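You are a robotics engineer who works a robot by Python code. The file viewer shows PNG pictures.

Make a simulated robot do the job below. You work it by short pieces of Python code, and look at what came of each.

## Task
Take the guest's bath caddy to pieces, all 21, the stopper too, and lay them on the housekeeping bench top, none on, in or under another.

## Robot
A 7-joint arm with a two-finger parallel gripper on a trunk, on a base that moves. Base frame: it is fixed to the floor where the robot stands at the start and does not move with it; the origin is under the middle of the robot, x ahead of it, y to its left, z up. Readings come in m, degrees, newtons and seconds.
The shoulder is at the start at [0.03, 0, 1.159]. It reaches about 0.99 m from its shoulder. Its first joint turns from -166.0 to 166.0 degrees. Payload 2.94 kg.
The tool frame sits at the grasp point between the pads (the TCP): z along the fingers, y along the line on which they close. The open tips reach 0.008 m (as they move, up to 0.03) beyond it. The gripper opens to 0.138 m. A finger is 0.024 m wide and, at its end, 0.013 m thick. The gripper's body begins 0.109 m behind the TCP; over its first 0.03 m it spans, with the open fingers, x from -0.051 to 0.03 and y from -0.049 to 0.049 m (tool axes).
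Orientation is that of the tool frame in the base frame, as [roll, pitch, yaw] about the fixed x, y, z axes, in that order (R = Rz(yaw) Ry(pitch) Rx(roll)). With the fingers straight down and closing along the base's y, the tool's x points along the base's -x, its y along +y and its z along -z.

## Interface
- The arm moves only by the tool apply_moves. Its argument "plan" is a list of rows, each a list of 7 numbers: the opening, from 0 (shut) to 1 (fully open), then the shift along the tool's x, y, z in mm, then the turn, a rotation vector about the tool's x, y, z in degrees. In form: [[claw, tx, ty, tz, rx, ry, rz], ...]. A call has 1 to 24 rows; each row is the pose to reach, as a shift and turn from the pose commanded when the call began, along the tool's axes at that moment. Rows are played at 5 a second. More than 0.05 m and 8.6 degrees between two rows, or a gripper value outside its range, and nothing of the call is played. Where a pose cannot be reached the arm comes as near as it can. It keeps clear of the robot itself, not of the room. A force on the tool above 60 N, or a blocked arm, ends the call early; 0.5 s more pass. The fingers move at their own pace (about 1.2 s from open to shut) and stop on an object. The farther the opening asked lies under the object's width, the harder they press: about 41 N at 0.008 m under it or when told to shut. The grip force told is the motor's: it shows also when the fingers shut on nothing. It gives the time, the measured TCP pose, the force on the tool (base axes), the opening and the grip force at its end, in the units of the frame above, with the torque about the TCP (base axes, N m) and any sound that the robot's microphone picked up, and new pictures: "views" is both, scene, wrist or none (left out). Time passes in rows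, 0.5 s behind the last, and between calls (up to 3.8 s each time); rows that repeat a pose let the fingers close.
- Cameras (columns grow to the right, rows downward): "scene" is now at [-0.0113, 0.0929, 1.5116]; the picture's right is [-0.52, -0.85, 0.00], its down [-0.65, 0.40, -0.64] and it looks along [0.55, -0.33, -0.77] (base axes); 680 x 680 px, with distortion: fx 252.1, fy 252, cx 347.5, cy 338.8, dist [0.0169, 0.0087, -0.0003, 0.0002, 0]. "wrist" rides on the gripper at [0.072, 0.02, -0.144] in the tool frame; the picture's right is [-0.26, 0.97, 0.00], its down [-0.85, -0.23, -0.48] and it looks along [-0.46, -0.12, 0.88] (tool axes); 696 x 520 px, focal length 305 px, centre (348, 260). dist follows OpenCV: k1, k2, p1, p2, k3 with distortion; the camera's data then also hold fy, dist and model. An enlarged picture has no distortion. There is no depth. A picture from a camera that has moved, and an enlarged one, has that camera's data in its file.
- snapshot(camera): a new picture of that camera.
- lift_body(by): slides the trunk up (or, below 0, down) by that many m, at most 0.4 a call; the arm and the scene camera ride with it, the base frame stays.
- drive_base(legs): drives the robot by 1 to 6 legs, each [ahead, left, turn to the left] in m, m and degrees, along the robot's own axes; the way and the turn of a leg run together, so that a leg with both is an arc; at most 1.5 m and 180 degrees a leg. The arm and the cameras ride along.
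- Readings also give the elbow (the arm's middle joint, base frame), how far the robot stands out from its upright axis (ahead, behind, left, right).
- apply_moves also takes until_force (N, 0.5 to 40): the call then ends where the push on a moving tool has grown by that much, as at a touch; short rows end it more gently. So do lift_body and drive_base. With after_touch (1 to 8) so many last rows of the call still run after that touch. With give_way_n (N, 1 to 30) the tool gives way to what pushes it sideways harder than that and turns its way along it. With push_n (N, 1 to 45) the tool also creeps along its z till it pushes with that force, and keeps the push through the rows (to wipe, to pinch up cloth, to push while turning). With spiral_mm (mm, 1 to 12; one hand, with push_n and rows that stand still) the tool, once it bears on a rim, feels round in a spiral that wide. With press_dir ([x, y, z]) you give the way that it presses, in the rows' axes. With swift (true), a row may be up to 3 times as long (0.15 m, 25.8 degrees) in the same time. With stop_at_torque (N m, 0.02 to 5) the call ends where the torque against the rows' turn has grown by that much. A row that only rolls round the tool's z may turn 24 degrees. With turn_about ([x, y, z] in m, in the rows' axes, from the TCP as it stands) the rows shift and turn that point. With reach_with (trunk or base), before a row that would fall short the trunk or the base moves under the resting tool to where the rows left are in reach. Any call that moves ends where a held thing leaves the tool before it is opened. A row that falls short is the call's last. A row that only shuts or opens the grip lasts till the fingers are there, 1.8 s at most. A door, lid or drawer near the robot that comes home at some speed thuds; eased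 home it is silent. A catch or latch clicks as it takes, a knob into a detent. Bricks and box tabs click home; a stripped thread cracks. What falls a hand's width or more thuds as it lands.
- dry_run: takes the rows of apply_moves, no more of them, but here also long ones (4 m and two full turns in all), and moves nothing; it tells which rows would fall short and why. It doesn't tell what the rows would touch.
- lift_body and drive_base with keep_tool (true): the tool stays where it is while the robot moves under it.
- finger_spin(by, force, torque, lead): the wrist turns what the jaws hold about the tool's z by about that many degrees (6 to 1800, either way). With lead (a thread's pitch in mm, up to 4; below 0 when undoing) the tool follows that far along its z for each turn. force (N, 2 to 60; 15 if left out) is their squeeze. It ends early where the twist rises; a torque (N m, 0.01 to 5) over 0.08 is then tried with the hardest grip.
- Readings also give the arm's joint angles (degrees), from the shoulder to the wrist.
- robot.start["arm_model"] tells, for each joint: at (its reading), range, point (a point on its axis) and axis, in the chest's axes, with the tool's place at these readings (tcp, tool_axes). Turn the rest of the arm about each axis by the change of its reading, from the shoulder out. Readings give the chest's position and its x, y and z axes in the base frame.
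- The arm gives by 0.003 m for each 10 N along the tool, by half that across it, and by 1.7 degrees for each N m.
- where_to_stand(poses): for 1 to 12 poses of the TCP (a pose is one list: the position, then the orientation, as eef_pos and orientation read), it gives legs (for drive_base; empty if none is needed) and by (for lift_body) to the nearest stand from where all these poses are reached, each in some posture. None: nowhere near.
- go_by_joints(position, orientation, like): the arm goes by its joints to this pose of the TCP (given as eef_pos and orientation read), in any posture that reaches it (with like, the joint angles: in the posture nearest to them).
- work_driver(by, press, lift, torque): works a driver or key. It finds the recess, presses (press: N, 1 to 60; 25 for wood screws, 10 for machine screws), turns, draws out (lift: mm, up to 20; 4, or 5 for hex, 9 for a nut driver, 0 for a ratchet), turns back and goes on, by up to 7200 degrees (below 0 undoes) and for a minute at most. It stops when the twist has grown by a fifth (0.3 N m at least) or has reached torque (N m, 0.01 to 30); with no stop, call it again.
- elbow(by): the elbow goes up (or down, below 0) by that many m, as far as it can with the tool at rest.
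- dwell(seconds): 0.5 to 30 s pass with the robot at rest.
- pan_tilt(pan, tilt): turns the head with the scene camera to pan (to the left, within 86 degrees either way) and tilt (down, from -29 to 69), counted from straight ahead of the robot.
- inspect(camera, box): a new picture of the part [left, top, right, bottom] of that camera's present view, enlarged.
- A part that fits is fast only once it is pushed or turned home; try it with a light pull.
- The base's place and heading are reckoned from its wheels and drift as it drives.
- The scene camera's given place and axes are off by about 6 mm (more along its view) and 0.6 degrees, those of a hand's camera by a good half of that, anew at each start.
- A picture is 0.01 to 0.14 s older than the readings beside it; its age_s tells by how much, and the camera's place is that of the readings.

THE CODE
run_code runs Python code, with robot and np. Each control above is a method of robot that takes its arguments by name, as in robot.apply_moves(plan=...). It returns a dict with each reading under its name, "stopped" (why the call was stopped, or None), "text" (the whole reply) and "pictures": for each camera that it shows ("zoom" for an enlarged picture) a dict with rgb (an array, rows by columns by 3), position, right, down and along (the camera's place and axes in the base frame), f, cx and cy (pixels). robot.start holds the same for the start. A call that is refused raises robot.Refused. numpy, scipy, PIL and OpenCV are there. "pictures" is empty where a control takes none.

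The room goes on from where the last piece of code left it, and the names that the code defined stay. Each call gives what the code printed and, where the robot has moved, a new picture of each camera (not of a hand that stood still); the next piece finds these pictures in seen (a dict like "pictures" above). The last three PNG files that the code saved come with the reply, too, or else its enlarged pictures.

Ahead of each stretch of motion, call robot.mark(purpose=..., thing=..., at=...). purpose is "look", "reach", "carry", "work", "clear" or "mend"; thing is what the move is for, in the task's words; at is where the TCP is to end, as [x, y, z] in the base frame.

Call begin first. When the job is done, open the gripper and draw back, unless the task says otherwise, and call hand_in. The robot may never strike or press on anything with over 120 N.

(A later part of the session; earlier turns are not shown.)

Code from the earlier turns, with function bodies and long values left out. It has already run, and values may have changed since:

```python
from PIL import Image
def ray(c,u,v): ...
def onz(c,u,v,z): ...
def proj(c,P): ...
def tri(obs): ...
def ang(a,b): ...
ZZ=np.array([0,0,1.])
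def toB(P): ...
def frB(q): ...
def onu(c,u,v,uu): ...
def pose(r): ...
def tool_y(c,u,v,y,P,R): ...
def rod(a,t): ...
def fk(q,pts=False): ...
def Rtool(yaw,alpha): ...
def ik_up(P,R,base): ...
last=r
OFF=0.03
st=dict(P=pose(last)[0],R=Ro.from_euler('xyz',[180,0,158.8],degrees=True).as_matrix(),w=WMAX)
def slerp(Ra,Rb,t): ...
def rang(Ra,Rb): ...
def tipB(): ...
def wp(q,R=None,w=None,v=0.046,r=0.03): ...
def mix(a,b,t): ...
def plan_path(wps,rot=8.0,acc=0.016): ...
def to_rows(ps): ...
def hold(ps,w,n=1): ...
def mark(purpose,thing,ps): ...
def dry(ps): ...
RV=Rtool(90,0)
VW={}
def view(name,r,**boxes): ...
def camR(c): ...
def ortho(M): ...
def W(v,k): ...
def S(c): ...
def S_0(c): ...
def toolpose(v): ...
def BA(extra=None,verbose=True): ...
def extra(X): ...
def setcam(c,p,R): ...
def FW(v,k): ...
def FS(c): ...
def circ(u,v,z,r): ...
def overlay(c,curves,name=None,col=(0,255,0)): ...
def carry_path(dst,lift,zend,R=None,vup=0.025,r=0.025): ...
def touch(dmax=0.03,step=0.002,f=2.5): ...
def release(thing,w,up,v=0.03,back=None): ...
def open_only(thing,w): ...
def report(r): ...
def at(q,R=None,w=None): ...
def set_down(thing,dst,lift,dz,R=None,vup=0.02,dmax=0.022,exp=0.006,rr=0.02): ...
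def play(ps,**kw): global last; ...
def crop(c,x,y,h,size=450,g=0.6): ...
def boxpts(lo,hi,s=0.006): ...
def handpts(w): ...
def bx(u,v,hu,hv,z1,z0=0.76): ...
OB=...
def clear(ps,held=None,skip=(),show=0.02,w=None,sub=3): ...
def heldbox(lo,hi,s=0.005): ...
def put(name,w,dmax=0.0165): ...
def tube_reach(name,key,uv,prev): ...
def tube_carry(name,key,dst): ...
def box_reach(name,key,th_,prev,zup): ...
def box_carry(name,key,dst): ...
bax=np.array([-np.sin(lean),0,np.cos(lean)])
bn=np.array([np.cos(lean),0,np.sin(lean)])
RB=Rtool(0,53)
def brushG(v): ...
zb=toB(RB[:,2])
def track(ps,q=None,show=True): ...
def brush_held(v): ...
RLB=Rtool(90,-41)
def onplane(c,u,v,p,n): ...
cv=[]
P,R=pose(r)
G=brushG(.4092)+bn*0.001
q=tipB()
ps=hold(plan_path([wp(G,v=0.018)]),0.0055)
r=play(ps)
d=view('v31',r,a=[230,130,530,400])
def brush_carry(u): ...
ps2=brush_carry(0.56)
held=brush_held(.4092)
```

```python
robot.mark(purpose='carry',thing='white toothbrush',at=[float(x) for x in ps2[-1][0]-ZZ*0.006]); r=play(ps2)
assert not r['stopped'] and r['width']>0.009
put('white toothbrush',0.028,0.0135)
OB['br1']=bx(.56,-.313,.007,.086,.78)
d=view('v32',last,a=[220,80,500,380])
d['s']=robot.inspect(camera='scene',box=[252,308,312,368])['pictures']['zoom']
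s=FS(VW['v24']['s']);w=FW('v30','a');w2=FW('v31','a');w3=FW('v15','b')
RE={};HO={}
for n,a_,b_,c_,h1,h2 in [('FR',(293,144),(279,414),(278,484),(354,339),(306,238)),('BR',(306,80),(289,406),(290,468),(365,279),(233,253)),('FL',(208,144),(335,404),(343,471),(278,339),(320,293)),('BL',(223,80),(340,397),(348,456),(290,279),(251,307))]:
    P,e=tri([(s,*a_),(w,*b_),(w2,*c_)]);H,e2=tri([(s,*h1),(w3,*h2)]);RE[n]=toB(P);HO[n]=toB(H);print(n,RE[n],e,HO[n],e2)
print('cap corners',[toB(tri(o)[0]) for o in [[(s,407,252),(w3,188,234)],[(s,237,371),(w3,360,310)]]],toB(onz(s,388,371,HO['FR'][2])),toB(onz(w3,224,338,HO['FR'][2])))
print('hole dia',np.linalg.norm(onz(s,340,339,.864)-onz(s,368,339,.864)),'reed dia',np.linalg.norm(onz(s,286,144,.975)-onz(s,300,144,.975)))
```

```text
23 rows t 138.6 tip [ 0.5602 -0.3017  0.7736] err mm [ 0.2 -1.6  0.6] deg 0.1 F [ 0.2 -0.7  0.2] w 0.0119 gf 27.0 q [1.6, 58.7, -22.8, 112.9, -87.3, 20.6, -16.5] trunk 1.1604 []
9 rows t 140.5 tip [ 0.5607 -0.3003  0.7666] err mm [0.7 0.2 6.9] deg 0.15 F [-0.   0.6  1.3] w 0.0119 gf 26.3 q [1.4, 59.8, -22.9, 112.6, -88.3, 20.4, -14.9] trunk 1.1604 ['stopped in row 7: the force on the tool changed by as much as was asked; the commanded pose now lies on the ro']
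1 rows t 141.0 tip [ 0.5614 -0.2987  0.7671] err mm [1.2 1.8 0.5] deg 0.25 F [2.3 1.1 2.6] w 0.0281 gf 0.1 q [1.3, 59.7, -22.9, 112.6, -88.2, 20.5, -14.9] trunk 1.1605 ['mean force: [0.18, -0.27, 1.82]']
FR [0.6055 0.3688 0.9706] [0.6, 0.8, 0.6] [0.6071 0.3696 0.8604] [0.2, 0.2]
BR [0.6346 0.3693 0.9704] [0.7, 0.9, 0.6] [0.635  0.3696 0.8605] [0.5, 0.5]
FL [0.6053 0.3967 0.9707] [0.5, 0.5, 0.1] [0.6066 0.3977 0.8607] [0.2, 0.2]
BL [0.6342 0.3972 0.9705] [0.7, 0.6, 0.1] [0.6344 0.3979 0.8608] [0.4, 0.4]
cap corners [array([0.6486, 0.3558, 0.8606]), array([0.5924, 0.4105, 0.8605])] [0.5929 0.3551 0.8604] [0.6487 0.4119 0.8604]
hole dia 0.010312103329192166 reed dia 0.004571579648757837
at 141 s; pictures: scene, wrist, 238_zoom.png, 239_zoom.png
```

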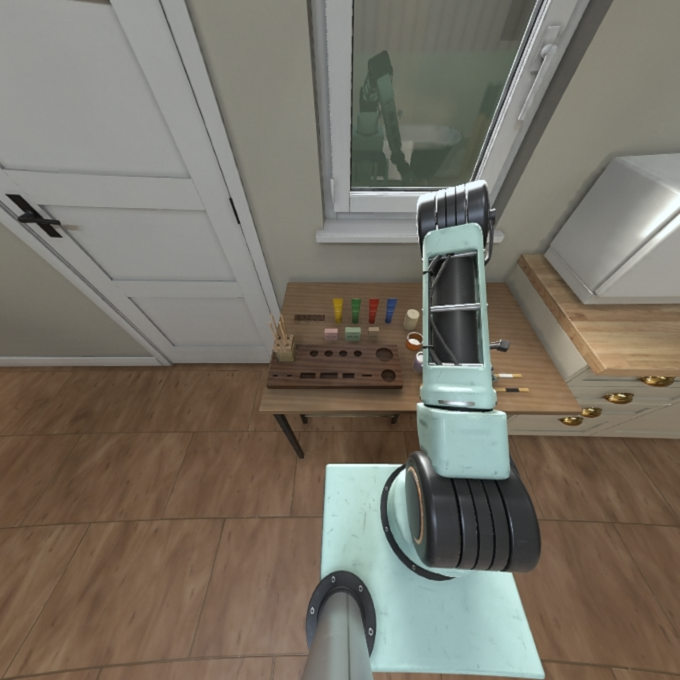

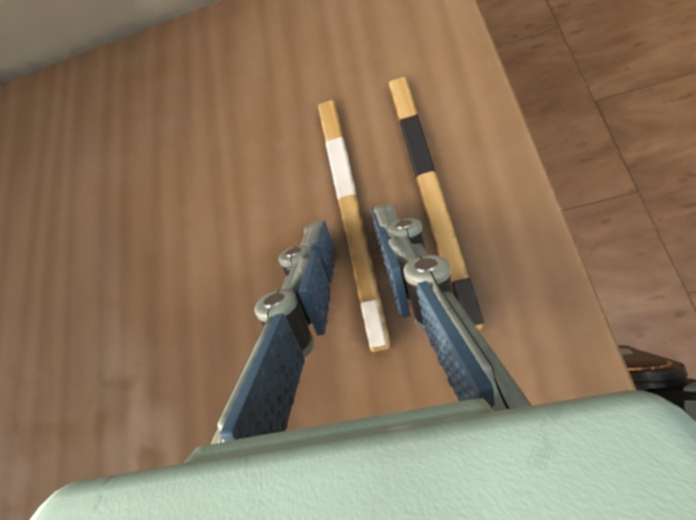

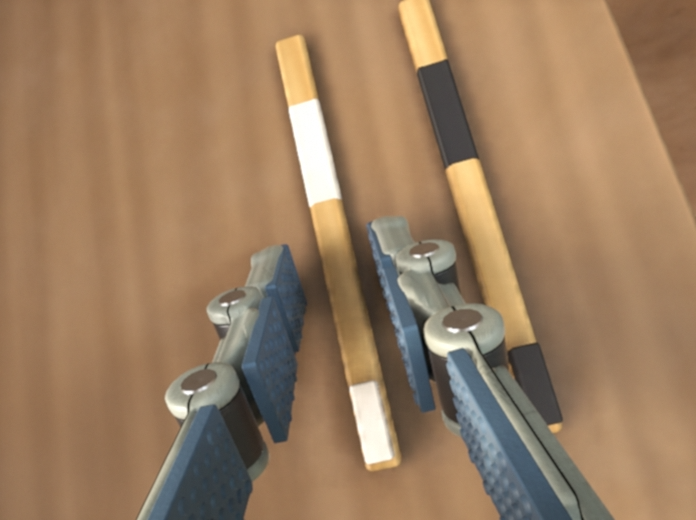

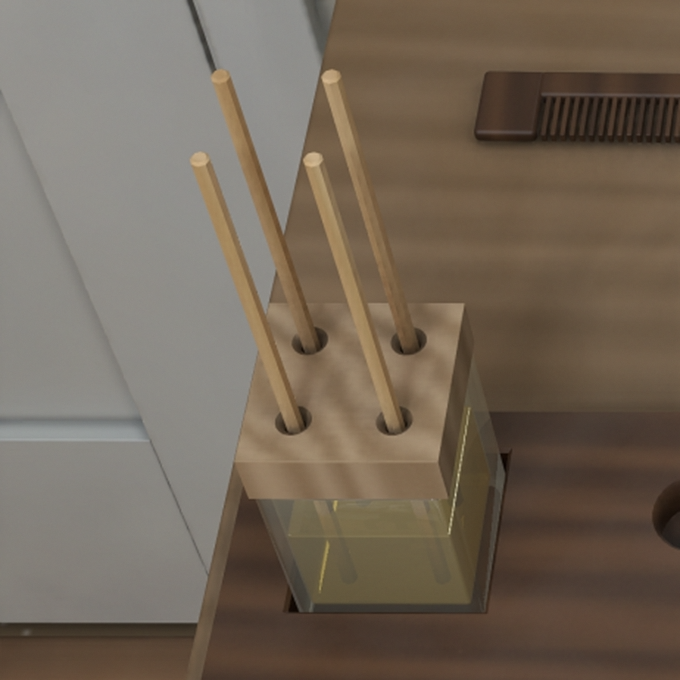

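```python
del OB['reeds']
RP={k:0.6*RE[k][:2]+0.4*HO[k][:2] for k in RE}
for k in RP: OB[k]=bx(*RP[k],.0025,.0025,.971,.78)
OB['dif']=bx(.6207,.3834,.028,.028,.8606)
def reedG(k,R):
    h=toB(R[:,2]);h[2]=0;h/=np.linalg.norm(h)
    return np.r_[RP[k],0.948]+h*0.0095+0.012*toB(R[:,0])
def reed_reach(k,R):
    G=reedG(k,R);z_=toB(R[:,2]);q=tipB()
    return G,plan_path([wp(q+[0,0.012,0.05],v=0.03,r=0.025),wp([(q[0]+0.6)/2,-0.02,0.96],slerp(st['R'],R,0.4),r=0.12),wp(G-z_*0.085,R,0.020,r=0.025),wp(G-z_*0.03,v=0.025)])
RR=Rtool(65,50)
G,ps=reed_reach('FR',RR)
assert 'every row' in dry(ps);o=clear(ps+[at(G,RR,0.02)],show=0.04,skip=[('fing','bench'),('fing','br1')])
assert all(v[0]>=4 for v in o.values())
robot.mark(purpose='reach',thing='first reed',at=[float(x) for x in frB(G)-OFF*RR[:,2]]); r=play(ps)
d=view('v33',r,a=[270,140,470,320])
d['s']=robot.inspect(camera='scene',box=[252,298,322,368])['pictures']['zoom']
rc=[frB(np.array([np.r_[RP[k],.8606],np.r_[RP[k],.9706]])) for k in RP]
overlay(FW('v33','a'),rc,'o1.png');Image.fromarray(d['s']['rgb']).save('o2.png')
```

```text
18 rows; dry: every row is in reach
clearance mm,row: {'fing/br2': (9, 0.3), 'fing/FR': (7, 19.0), 'fing/BR': (1, 19.0), 'fing/FL': (12, 19.0), 'fing/BL': (25, 19.0)}
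Traceback (most recent call last):
  File "code56", line 15, in <module>
    assert all(v[0]>=4 for v in o.values())
           ~~~^^^^^^^^^^^^^^^^^^^^^^^^^^^^^
AssertionError
at 141 s; pictures: scene, wrist
```

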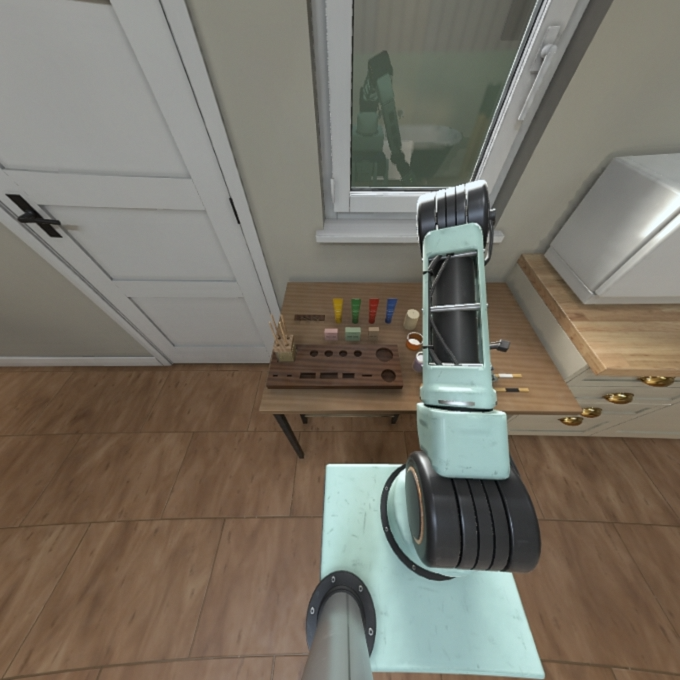

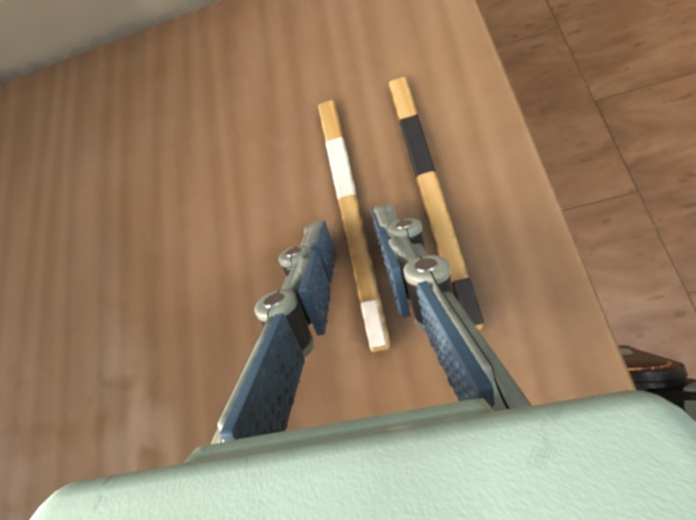

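```python
def reed_reach(k,R,w,du=0):
    G=reedG(k,R)+[du,0,0];z_=toB(R[:,2]);q=tipB()
    return G,plan_path([wp(q+[0,0.012,0.05],v=0.03,r=0.025),wp([(q[0]+0.6)/2,-0.02,0.96],slerp(st['R'],R,0.4),r=0.12),wp(G-z_*0.085,R,w,r=0.025),wp(G-z_*0.03,v=0.025)])
RR=Rtool(90,50)
G,ps=reed_reach('FR',RR,0.016,-0.001)
assert 'every row' in dry(ps);o=clear(ps+[at(G,RR,0.016)],show=0.04,skip=[('fing','bench'),('fing','br1')])
assert all(v[0]>=3 for v in o.values())
robot.mark(purpose='reach',thing='first reed',at=[float(x) for x in frB(G)-OFF*RR[:,2]]); r=play(ps)
d=view('v33',r,a=[270,140,470,320])
d['s']=robot.inspect(camera='scene',box=[252,298,322,368])['pictures']['zoom']
rc=[frB(np.array([np.r_[RP[k],.8606],np.r_[RP[k],.9706]])) for k in RP]
overlay(FW('v33','a'),rc,'o1.png');Image.fromarray(d['s']['rgb']).save('o2.png')
```

```text
18 rows; dry: every row is in reach
clearance mm,row: {'fing/br2': (9, 0.3), 'fing/FR': (4, 18.7), 'fing/BR': (6, 18.7), 'fing/FL': (17, 19.0), 'fing/BL': (17, 19.0)}
18 rows t 145.1 tip [0.6047 0.3486 0.9576] err mm [-0.4  0.7 -0.5] deg 0.28 F [0.4 0.1 0.3] w 0.0161 gf 0.1 q [31.9, 48.4, 51.2, 114.3, 31.2, 27.8, -111.8] trunk 1.1604 []
at 145 s; pictures: scene, wrist, o1.png, o2.png
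```

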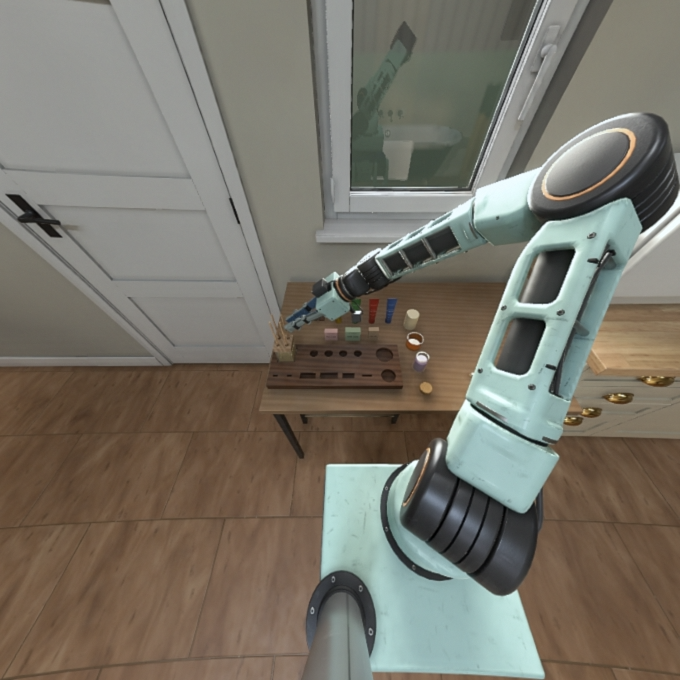

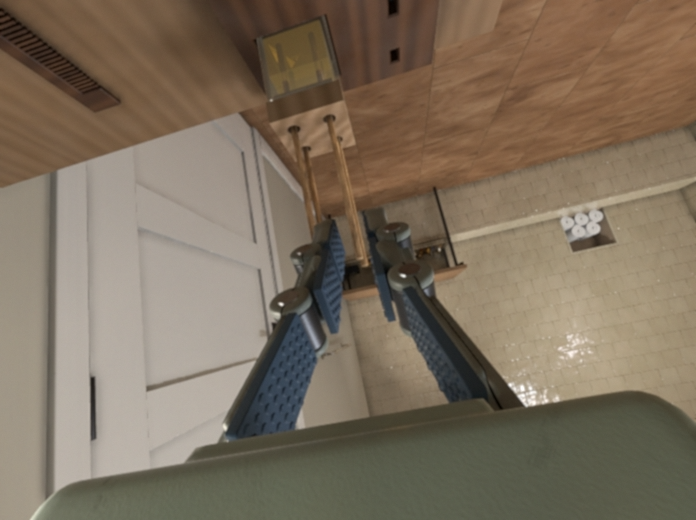

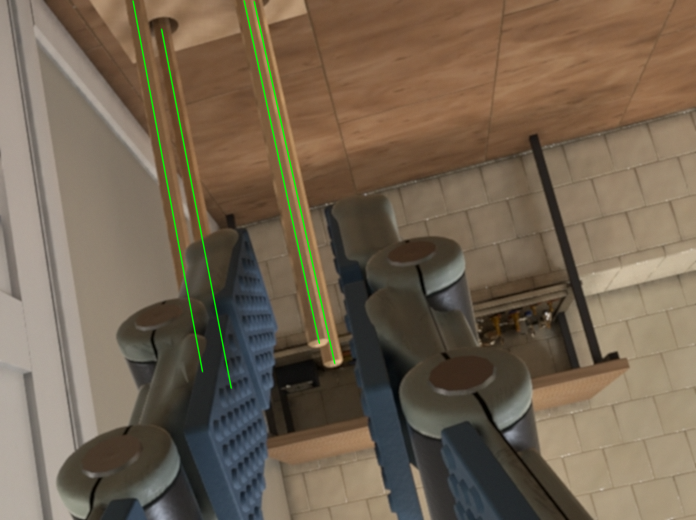

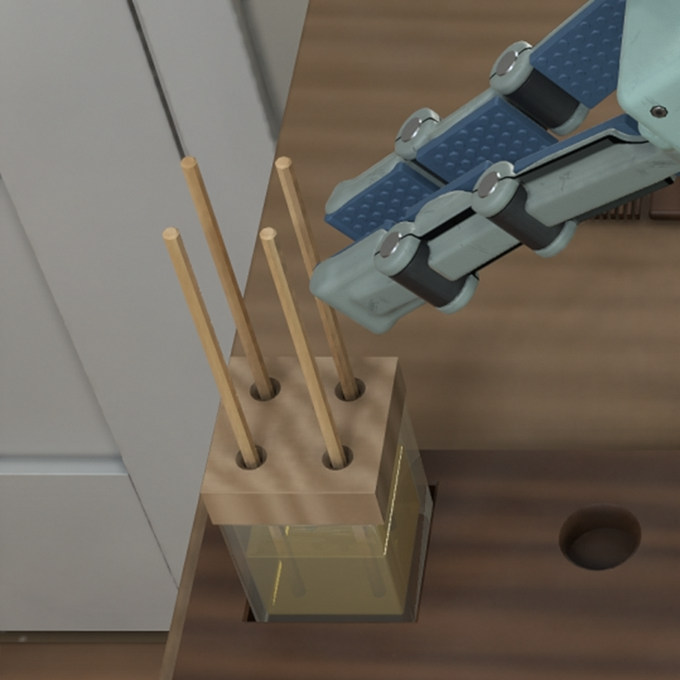

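```python
ps=plan_path([wp(G,v=0.015)]);ps+=[at(G+[0.001,0,0],w=0.0)]
mark('reach','first reed',ps); r=play(ps)
d=view('v34',r,a=[270,140,470,320])
d['s']=robot.inspect(camera='scene',box=[252,298,322,368])['pictures']['zoom']
RLR=Rtool(90,-39)
def reed_carry(k,u):
    q=tipB();Gl=np.array([u,-0.26,0.767+0.006])
    held=heldbox(*OB[k])
    ps=plan_path([wp(q+[0,0,0.125],v=0.03,r=0.022),wp([(q[0]+u)/2,0.02,1.02],slerp(st['R'],RLR,0.55),r=0.12),wp(Gl+[0,0,0.045],RLR,r=0.03),wp(Gl,v=0.025)])
    o=clear(ps,held,skip=[k],w=.004,show=0.04);t=dry(ps)
    return ps,o,t
ps2,o,t=reed_carry('FR',0.61)
```

```text
4 rows t 146.4 tip [0.606  0.3711 0.9382] err mm [-0.   0.2 -0.6] deg 0.33 F [-0.1 -0.2 -0.1] w 0.0048 gf 39.2 q [28.4, 51.8, 50.5, 113.0, 31.0, 24.4, -111.7] trunk 1.1604 []
clearance mm,row: {'fing/bench': (1, 21.0), 'fing/br1': (22, 21.0), 'fing/BR': (9, 0.3), 'fing/FL': (16, 0.3), 'fing/BL': (20, 0.3), 'held/bench': (5, 21.0), 'held/tray': (-1, 0.3), 'held/dif': (-16, 0.3), 'held/BR': (24, 4.0), 'held/FL': (23, 0.3), 'held/BL': (33, 0.3)}
21 rows; dry: every row is in reach
at 146 s; pictures: scene, wrist, 251_zoom.png, 252_zoom.png
```

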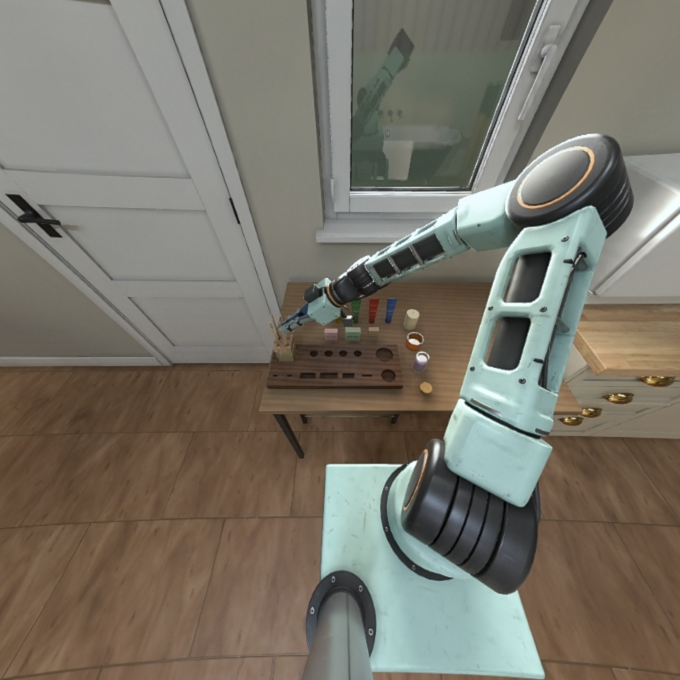

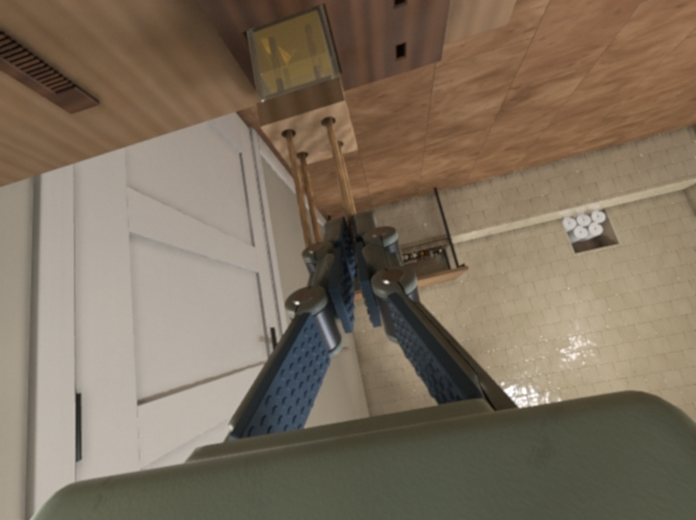

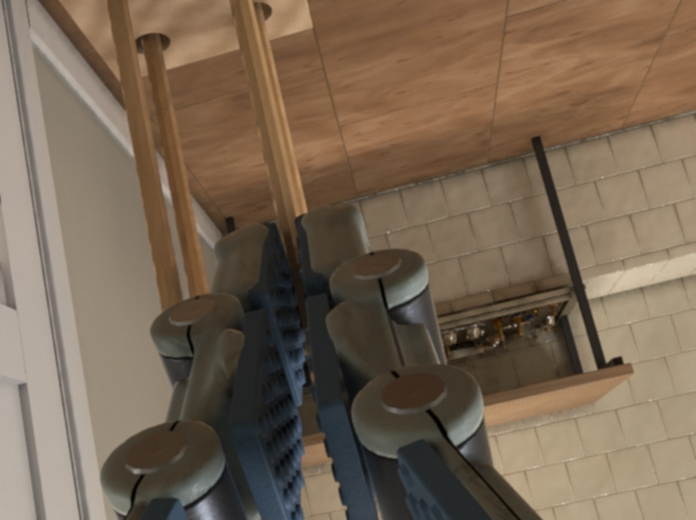

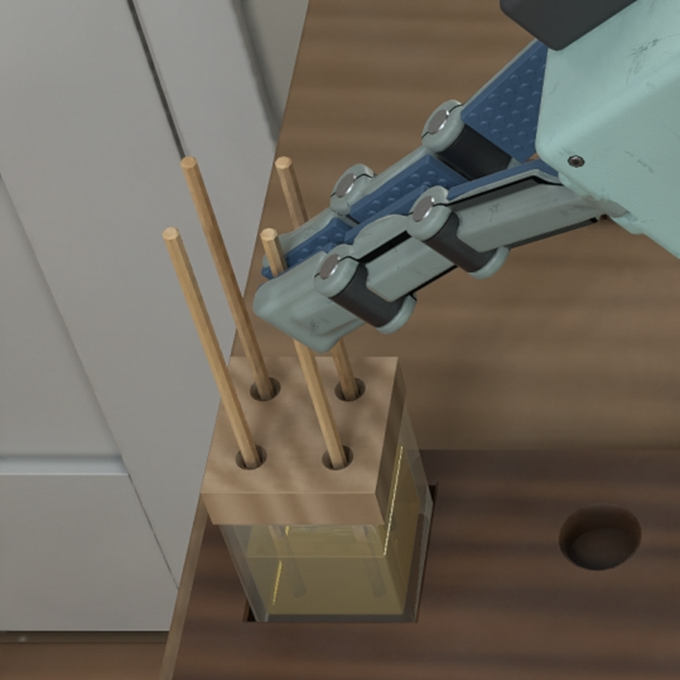

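```python
def reed_carry(k,u):
    q=tipB();Gl=np.array([u,-0.26,0.767+0.006])
    held=heldbox(*OB[k])
    for lift in (0.12,0.125,0.13,0.135,0.14,0.145):
        ps=plan_path([wp(q+[0,0,lift],v=0.03,r=0.02),wp([(q[0]+u)/2,0.02,1.02],slerp(st['R'],RLR,0.55),r=0.12),wp(Gl+[0,0,0.045],RLR,r=0.03),wp(Gl,v=0.025)])
        up=max(P[2]-st['P'][2] for P,R,w in ps if np.linalg.norm((P-st['P'])[:2])<0.0003 and rang(R,st['R'])<0.1)
        if up>=0.098: break
    print('lift',lift,'straight',round(up,3))
    o=clear(ps,held,skip=[k],w=.004,show=0.03);t=dry(ps)
    return ps,o,t
ps2,o,t=reed_carry('FR',0.61);assert 'every row' in t
robot.mark(purpose='carry',thing='first reed',at=[float(x) for x in ps2[-1][0]-ZZ*0.006]); r=play(ps2)
d=view('v35',r,a=[200,20,520,330])
```

```text
lift 0.125 straight 0.106
clearance mm,row: {'fing/bench': (1, 21.0), 'fing/br1': (22, 21.0), 'fing/BR': (9, 0.3), 'fing/FL': (16, 0.3), 'fing/BL': (20, 0.3), 'held/bench': (5, 21.0), 'held/tray': (-1, 0.3), 'held/dif': (-16, 0.3), 'held/BR': (24, 4.0), 'held/FL': (23, 0.3)}
21 rows; dry: every row is in reach
21 rows t 151.0 tip [ 0.6103 -0.2601  0.7733] err mm [ 0.3 -0.2  0.4] deg 0.22 F [-0.4  1.3  0. ] w 0.0048 gf 37.9 q [6.3, 57.1, -11.2, 106.0, -74.2, 29.8, -31.5] trunk 1.1604 []
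at 151 s; pictures: scene, wrist, 258_zoom.png
```

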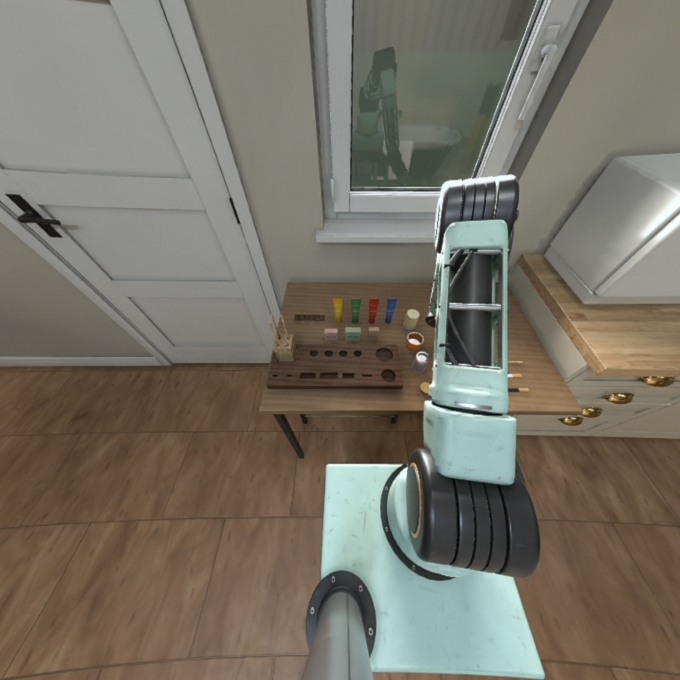

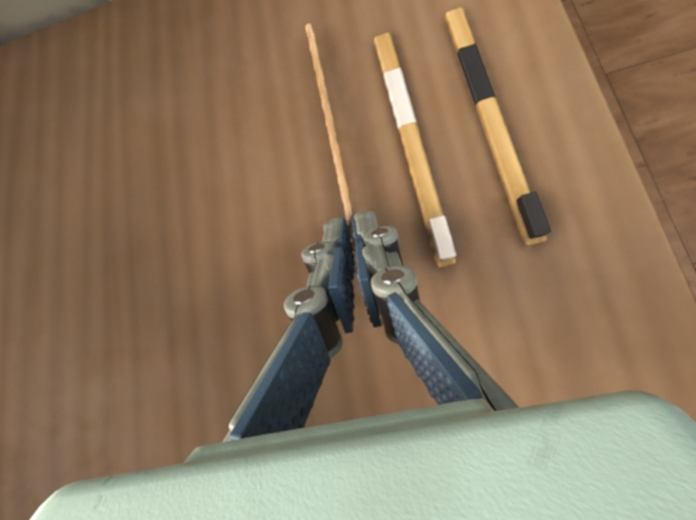

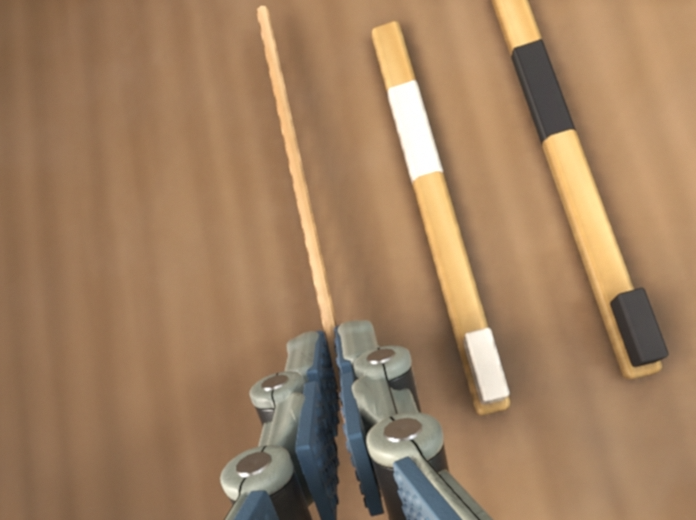

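```python
put('first reed',0.018,0.0135)
OB['FR']=bx(.61,-.325,.003,.096,.769)
d=view('v36',last,a=[200,20,520,330])
d['s']=robot.inspect(camera='scene',box=[252,298,322,368])['pictures']['zoom']
```

```text
9 rows t 153.0 tip [ 0.6107 -0.2603  0.7655] err mm [ 0.6 -0.4  6. ] deg 0.22 F [ 0.5 -0.4  0.3] w 0.0048 gf 39.4 q [6.2, 58.2, -11.4, 105.3, -74.5, 29.4, -30.9] trunk 1.1604 ['stopped in row 7: the force on the tool changed by as much as was asked; the commanded pose now lies on the ro']
1 rows t 153.9 tip [ 0.6106 -0.2591  0.7658] err mm [0.5 0.8 0.3] deg 0.25 F [ 1.4 -0.2  3.8] w 0.0174 gf 0.0 q [6.1, 58.1, -11.4, 105.4, -74.5, 29.6, -30.8] trunk 1.1604 ['mean force: [0.83, -0.5, 2.36]']
at 154 s; pictures: scene, wrist, 263_zoom.png, 264_zoom.png
```

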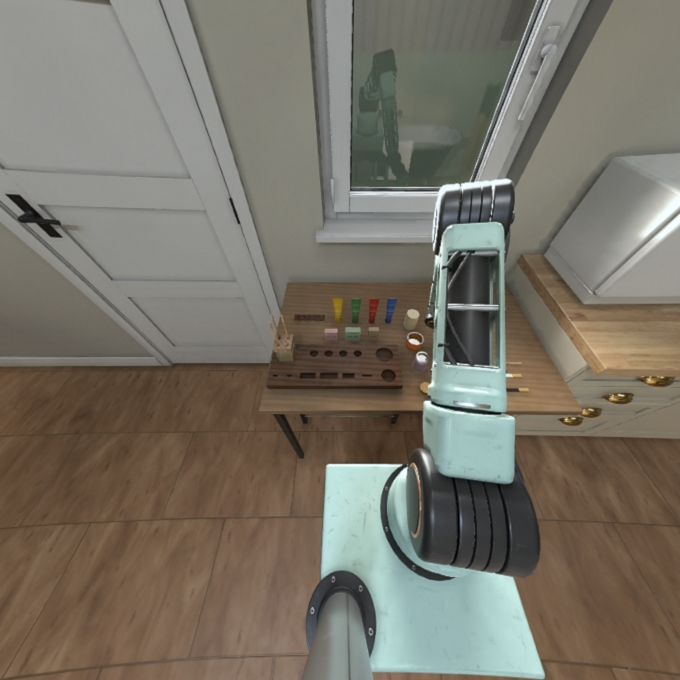

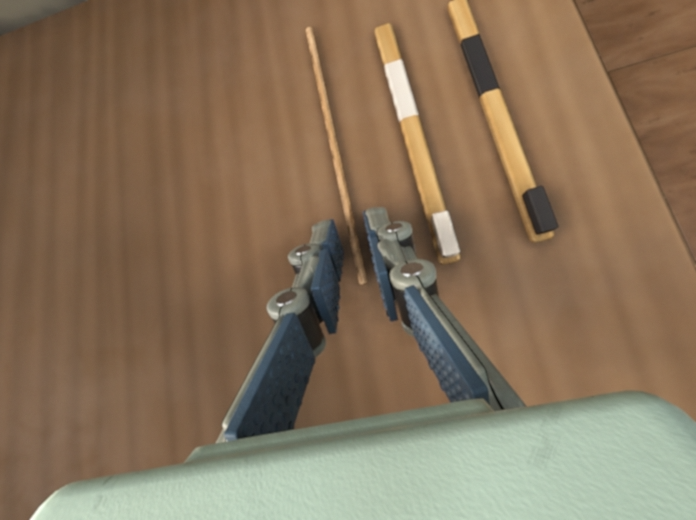

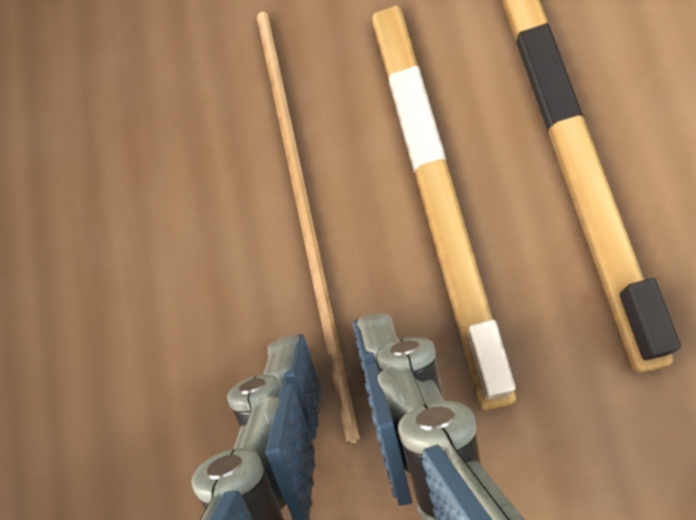

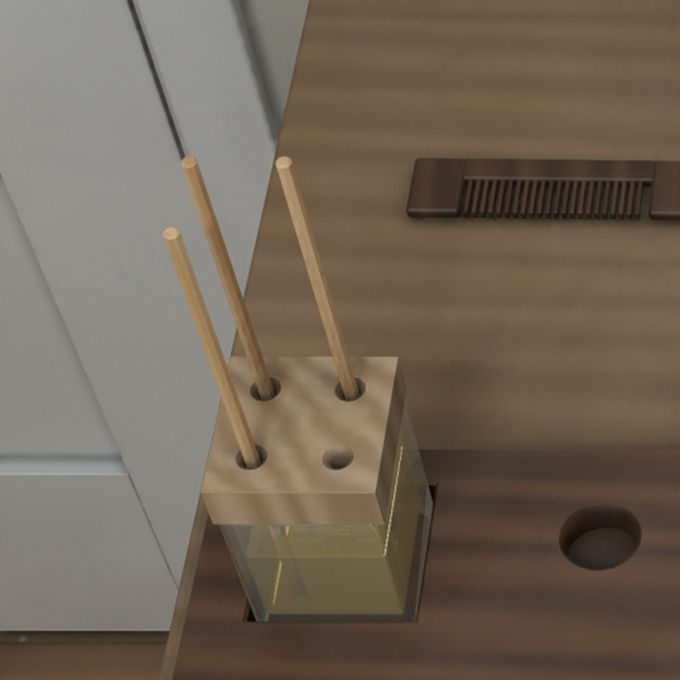

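```python
def reed_job(name,k,prev,u,w,du=0):
    G=reedG(k,RR)+[du,0,0];z_=toB(RR[:,2]);q=tipB()
    ps=plan_path([wp(q+[0,0.012,0.05],v=0.03,r=0.025),wp([(q[0]+G[0])/2,-0.02,0.96],slerp(st['R'],RR,0.4),r=0.12),wp(G-z_*0.085,RR,w,r=0.025),wp(G,v=0.018)])
    assert 'every row' in dry(ps);o=clear(ps,show=0.02,skip=[('fing','bench'),('fing',prev)])
    assert all(v[0]>=3 for v in o.values())
    ps+=[at(G-[du,0,0],RR,0.0)]
    mark('reach',name,ps); r=play(ps);assert not r['stopped'] and 0.003<r['width']<0.007
    ps2,o,t=reed_carry(k,u);assert 'every row' in t
    assert all(v[0]>=6 for n,v in o.items() if n not in('fing/bench','held/bench','held/tray','held/dif'))
    robot.mark(purpose='carry',thing=name,at=[float(x) for x in ps2[-1][0]-ZZ*0.007]); r=play(ps2)
    assert not r['stopped'] and r['width']>0.003
    put(name,0.018,0.015);OB[k]=bx(u,-.325,.003,.096,.769)
    return robot.inspect(camera='scene',box=[252,298,322,368])['pictures']['zoom']
sc=reed_job('second reed','BR','FR',0.65,0.020)
```

```text
19 rows; dry: every row is in reach
clearance mm,row: {'fing/br1': (14, 0.3), 'fing/BR': (7, 18.7), 'fing/FL': (16, 19.0), 'fing/BL': (18, 19.0)}
20 rows t 158.8 tip [0.634  0.3715 0.9384] err mm [-0.7  0.3 -0.4] deg 0.28 F [-0.7 -0.7 -0.4] w 0.0048 gf 39.3 q [29.0, 56.1, 53.1, 107.3, 18.5, 26.0, -100.5] trunk 1.1604 []
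lift 0.125 straight 0.106
clearance mm,row: {'fing/bench': (1, 21.0), 'fing/FR': (22, 21.0), 'fing/FL': (19, 0.3), 'fing/BL': (16, 0.3), 'held/bench': (6, 21.0), 'held/tray': (-1, 0.3), 'held/dif': (-16, 0.3), 'held/BL': (23, 0.3)}
21 rows; dry: every row is in reach
21 rows t 163.5 tip [ 0.6511 -0.2585  0.7743] err mm [1.1 1.5 1.3] deg 0.19 F [ 0.5  0.6 -0.3] w 0.0048 gf 38.9 q [11.0, 59.0, -4.1, 97.7, -71.0, 36.6, -38.5] trunk 1.1608 []
10 rows t 165.4 tip [ 0.6495 -0.2597  0.7658] err mm [-0.8 -0.1  7.5] deg 0.2 F [-0.2  0.1  0.7] w 0.0048 gf 38.5 q [10.9, 60.2, -4.4, 97.1, -71.4, 36.1, -37.9] trunk 1.1607 ['stopped in row 7: the force on the tool changed by as much as was asked; the commanded pose now lies on the ro']
1 rows t 166.1 tip [ 0.6508 -0.2593  0.7664] err mm [0.4 0.3 0.6] deg 0.28 F [1.7 0.1 2.3] w 0.0177 gf 0.1 q [10.9, 60.1, -4.4, 97.1, -71.4, 36.2, -37.9] trunk 1.1608 ['mean force: [0.97, 0.0, 1.87]']
at 166 s; pictures: scene, wrist, 272_zoom.png
```

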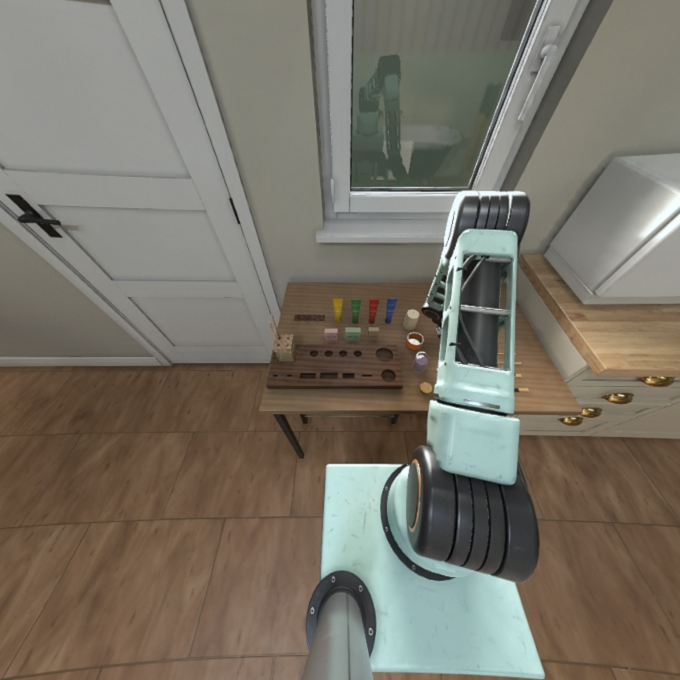

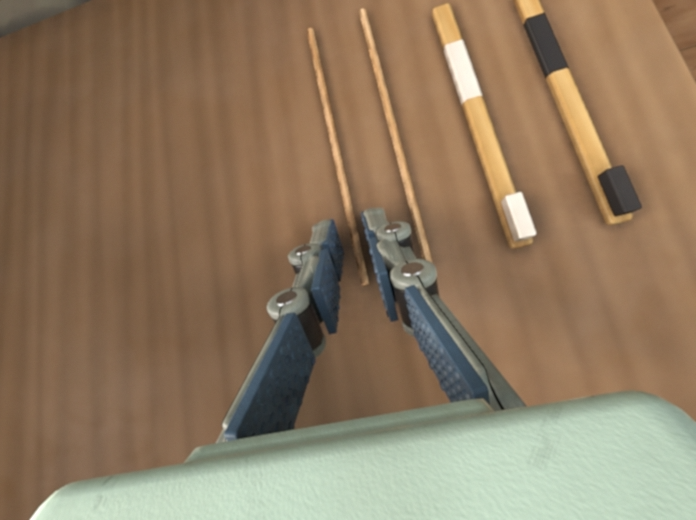

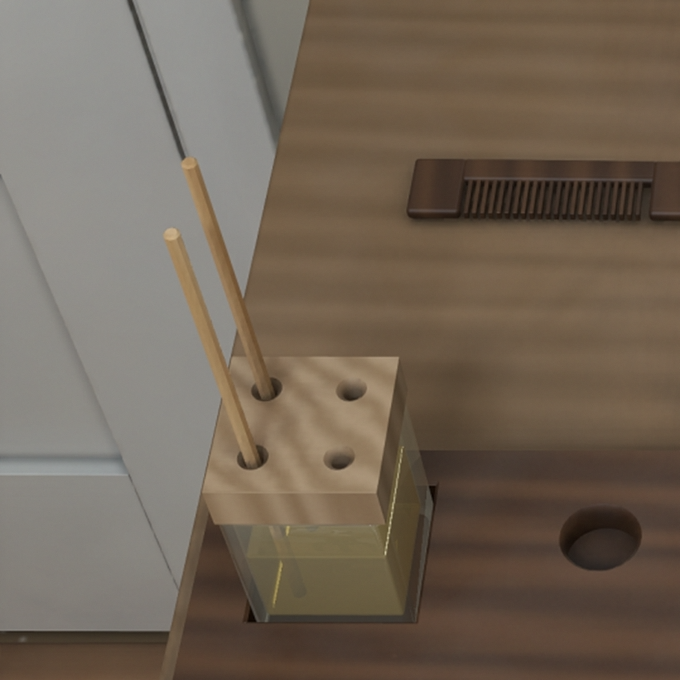

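```python
sc=reed_job('third reed','FL','BR',0.69,0.016,-0.001)
```

```text
20 rows; dry: every row is in reach
clearance mm,row: {'fing/FR': (15, 0.3), 'fing/FL': (4, 19.3), 'fing/BL': (6, 19.3)}
21 rows t 170.8 tip [0.6062 0.3993 0.9385] err mm [ 0.4  0.4 -0.4] deg 0.28 F [0.1 0.3 0.1] w 0.0045 gf 38.8 q [28.9, 57.4, 57.3, 111.8, 12.6, 19.7, -94.0] trunk 1.1609 []
lift 0.12 straight 0.103
clearance mm,row: {'fing/bench': (1, 22.0), 'fing/BR': (22, 22.0), 'fing/BL': (9, 0.3), 'held/bench': (6, 22.0), 'held/tray': (-1, 0.3), 'held/dif': (-16, 0.3), 'held/BL': (23, 4.0)}
22 rows; dry: every row is in reach
22 rows t 175.8 tip [ 0.6898 -0.2602  0.7731] err mm [-0.2 -0.3  0.2] deg 0.22 F [-0.3  0.5 -0.2] w 0.0045 gf 38.8 q [14.0, 62.3, 0.8, 88.7, -68.4, 41.9, -45.0] trunk 1.1609 []
10 rows t 177.6 tip [ 0.6908 -0.2606  0.7654] err mm [ 0.7 -0.5  7.3] deg 0.27 F [0.  0.4 0.6] w 0.0045 gf 39.0 q [13.9, 63.4, 0.7, 87.9, -68.5, 41.7, -44.8] trunk 1.1609 ['stopped in row 7: the force on the tool changed by as much as was asked; the commanded pose now lies on the ro']
1 rows t 178.6 tip [ 0.6921 -0.2597  0.7666] err mm [2.  0.4 1.2] deg 0.4 F [ 1.6 -1.1  1.9] w 0.0178 gf 0.0 q [13.8, 63.2, 0.6, 88.0, -68.5, 41.7, -44.7] trunk 1.1609 ['mean force: [0.92, -0.12, 1.19]']
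at 179 s; pictures: scene, wrist, 280_zoom.png
```

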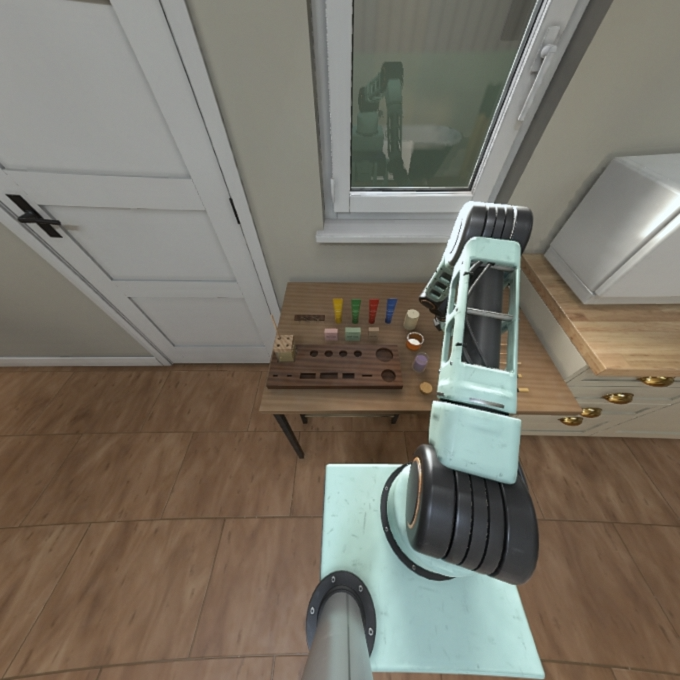

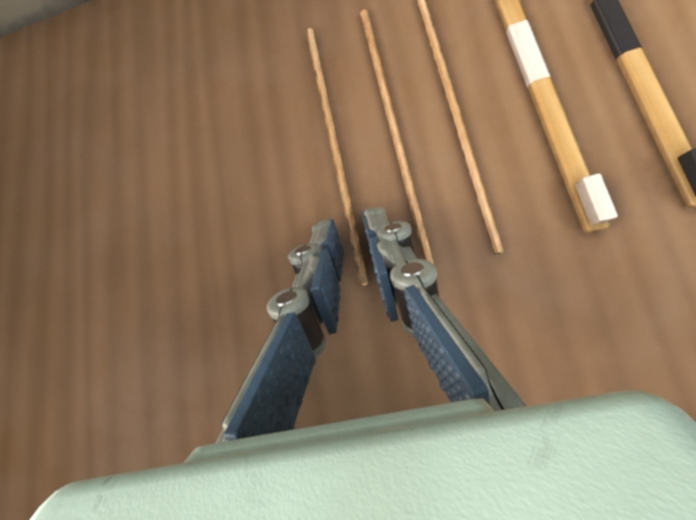

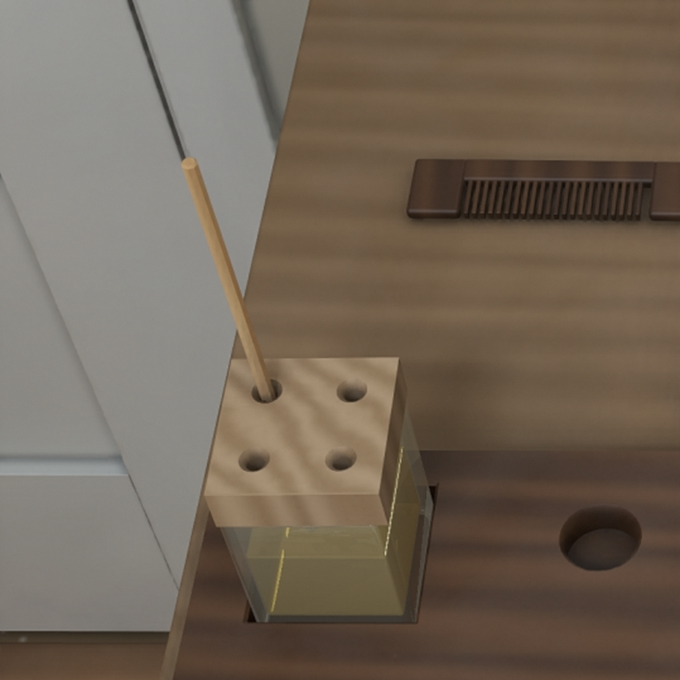

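```python
def reed_carry(k,u):
    q=tipB();Gl=np.array([u,-0.26,0.767+0.005])
    held=heldbox(*OB[k])
    for lift in (0.13,0.135,0.14,0.145,0.15):
        ps=plan_path([wp(q+[0,0,lift],v=0.025,r=0.018),wp([(q[0]+u)/2,0.02,1.02],slerp(st['R'],RLR,0.55),r=0.12),wp(Gl+[0,0,0.045],RLR,r=0.03),wp(Gl,v=0.025)])
        up=max(P[2]-st['P'][2] for P,R,w in ps if np.linalg.norm((P-st['P'])[:2])<0.0003 and rang(R,st['R'])<0.1)
        if up>=0.112: break
    print('lift',lift,'straight',round(up,3))
    o=clear(ps,held,skip=[k],w=.004,show=0.05);t=dry(ps)
    return ps,o,t
sc=reed_job('fourth reed','BL','FL',0.73,0.020)
```

```text
20 rows; dry: every row is in reach
clearance mm,row: {'fing/BR': (15, 0.3), 'fing/BL': (7, 19.3)}
21 rows t 183.7 tip [0.633  0.3991 0.9392] err mm [-1.3 -0.2  0.3] deg 0.14 F [-0.9  0.7  0. ] w 0.0049 gf 38.8 q [28.2, 60.1, 57.7, 106.2, 6.5, 22.9, -88.8] trunk 1.1604 []
lift 0.13 straight 0.115
clearance mm,row: {'body/candle': (43, 23.0), 'fing/bench': (0, 23.0), 'fing/FL': (21, 23.0), 'held/bench': (4, 23.0), 'held/tray': (-1, 0.3), 'held/dif': (-16, 2.7), 'held/FL': (35, 23.0)}
23 rows; dry: every row is in reach
23 rows t 188.7 tip [ 0.7297 -0.2602  0.7712] err mm [-0.3 -0.2 -0.8] deg 0.1 F [-0.   0.3 -0.3] w 0.0049 gf 39.1 q [15.4, 66.7, 4.7, 78.0, -65.6, 47.3, -51.6] trunk 1.1601 []
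10 rows t 190.4 tip [ 0.7318 -0.259   0.7658] err mm [1.8 1.  9.1] deg 0.28 F [-0.1 -0.3  1.6] w 0.0049 gf 38.6 q [15.4, 67.5, 4.6, 77.5, -65.6, 47.1, -51.4] trunk 1.1601 ['stopped in row 6: the force on the tool changed by as much as was asked; the commanded pose now lies on the ro']
1 rows t 191.1 tip [ 0.7312 -0.2593  0.7671] err mm [1.1 0.7 1.3] deg 0.36 F [ 1.2 -0.6  2.1] w 0.018 gf 0.0 q [15.3, 67.4, 4.6, 77.5, -65.7, 47.1, -51.4] trunk 1.1601 ['mean force: [0.64, 0.15, 1.74]']
at 191 s; pictures: scene, wrist, 288_zoom.png
```

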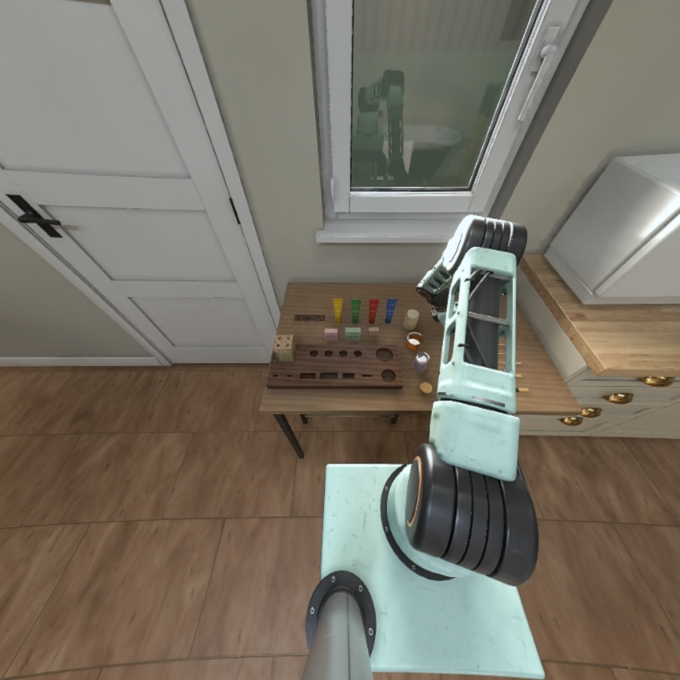

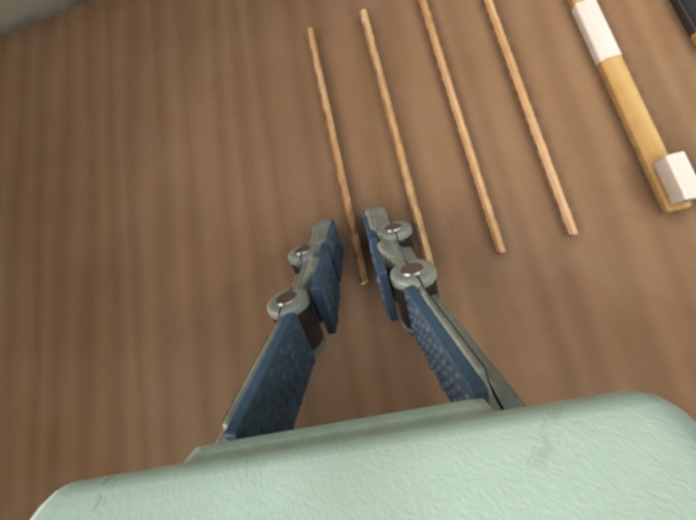

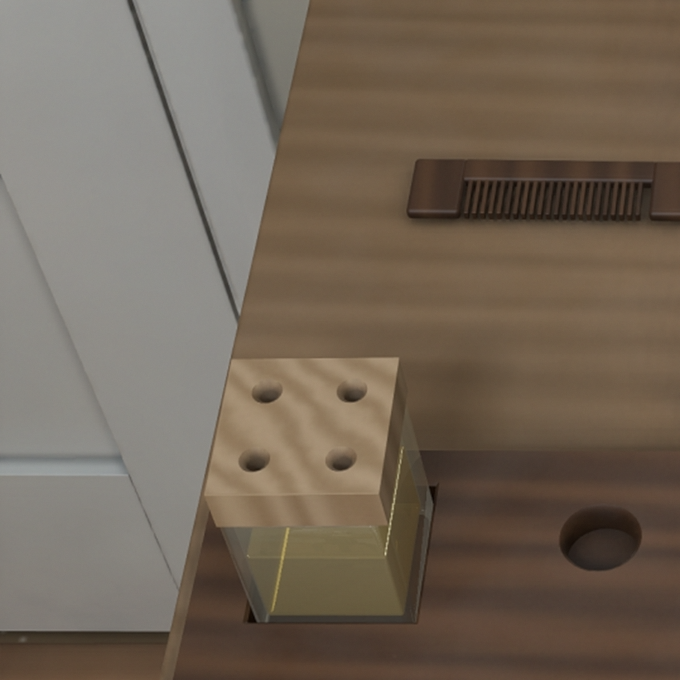

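```python
s=FS(sc)
Q=np.array([toB(onz(s,*q_,.8606)) for q_ in [(232,359),(399,357),(378,493),(204,495)]]);print(Q,Q.mean(0),toB(onu(s,387,524,Q[2,0])))
s_=FS(VW['v33']['s']);Q0=np.array([toB(onz(s_,*q_,.8606)) for q_ in [(264,389),(349,389),(337,457),(250,457)]]);Q1=np.array([toB(onz(s,*q_,.8606)) for q_ in [(267,391),(352,391),(341,459),(254,460)]])
cap=np.array([.6207,.3835])+(Q1.mean(0)-Q0.mean(0))[:2];print(cap)
q=tipB()
ps=plan_path([wp(q+[0,0.012,0.05],v=0.03,r=0.025),wp([0.66,-0.02,0.93],slerp(st['R'],RV,0.55),0.05,r=0.1),wp([cap[0],cap[1],0.91],RV,0.076,r=0.028),wp([cap[0],cap[1],0.8445],v=0.022)])
assert 'every row' in dry(ps);o=clear(ps,show=0.04,skip=[('fing','bench'),('fing','BL')])
assert all(v[0]>=7 for v in o.values())
ps=hold(ps,0.051)
mark('reach','diffuser cap',ps); r=play(ps)
d=view('v37',r,a=[230,130,490,330])
d['s']=robot.inspect(camera='scene',box=[245,305,325,385])['pictures']['zoom']
```

```text
[[0.6465 0.4109 0.8606]
 [0.648  0.3553 0.8606]
 [0.5922 0.3543 0.8606]
 [0.5908 0.4098 0.8606]] [0.6194 0.3826 0.8606] [0.5922 0.3543 0.8432]
[0.6198 0.3822]
20 rows; dry: every row is in reach
clearance mm,row: {'fing/dif': (9, 19.0), 'fing/FL': (15, 0.3)}
21 rows t 196.2 tip [0.62   0.3825 0.8431] err mm [ 0.2  0.3 -1.4] deg 0.22 F [-0.4  0.6 -0.8] w 0.056 gf 19.7 q [-15.0, 53.4, 31.7, 87.1, -33.7, 49.4, -30.7] trunk 1.1605 []
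at 196 s; pictures: scene, wrist, 293_zoom.png, 294_zoom.png
```

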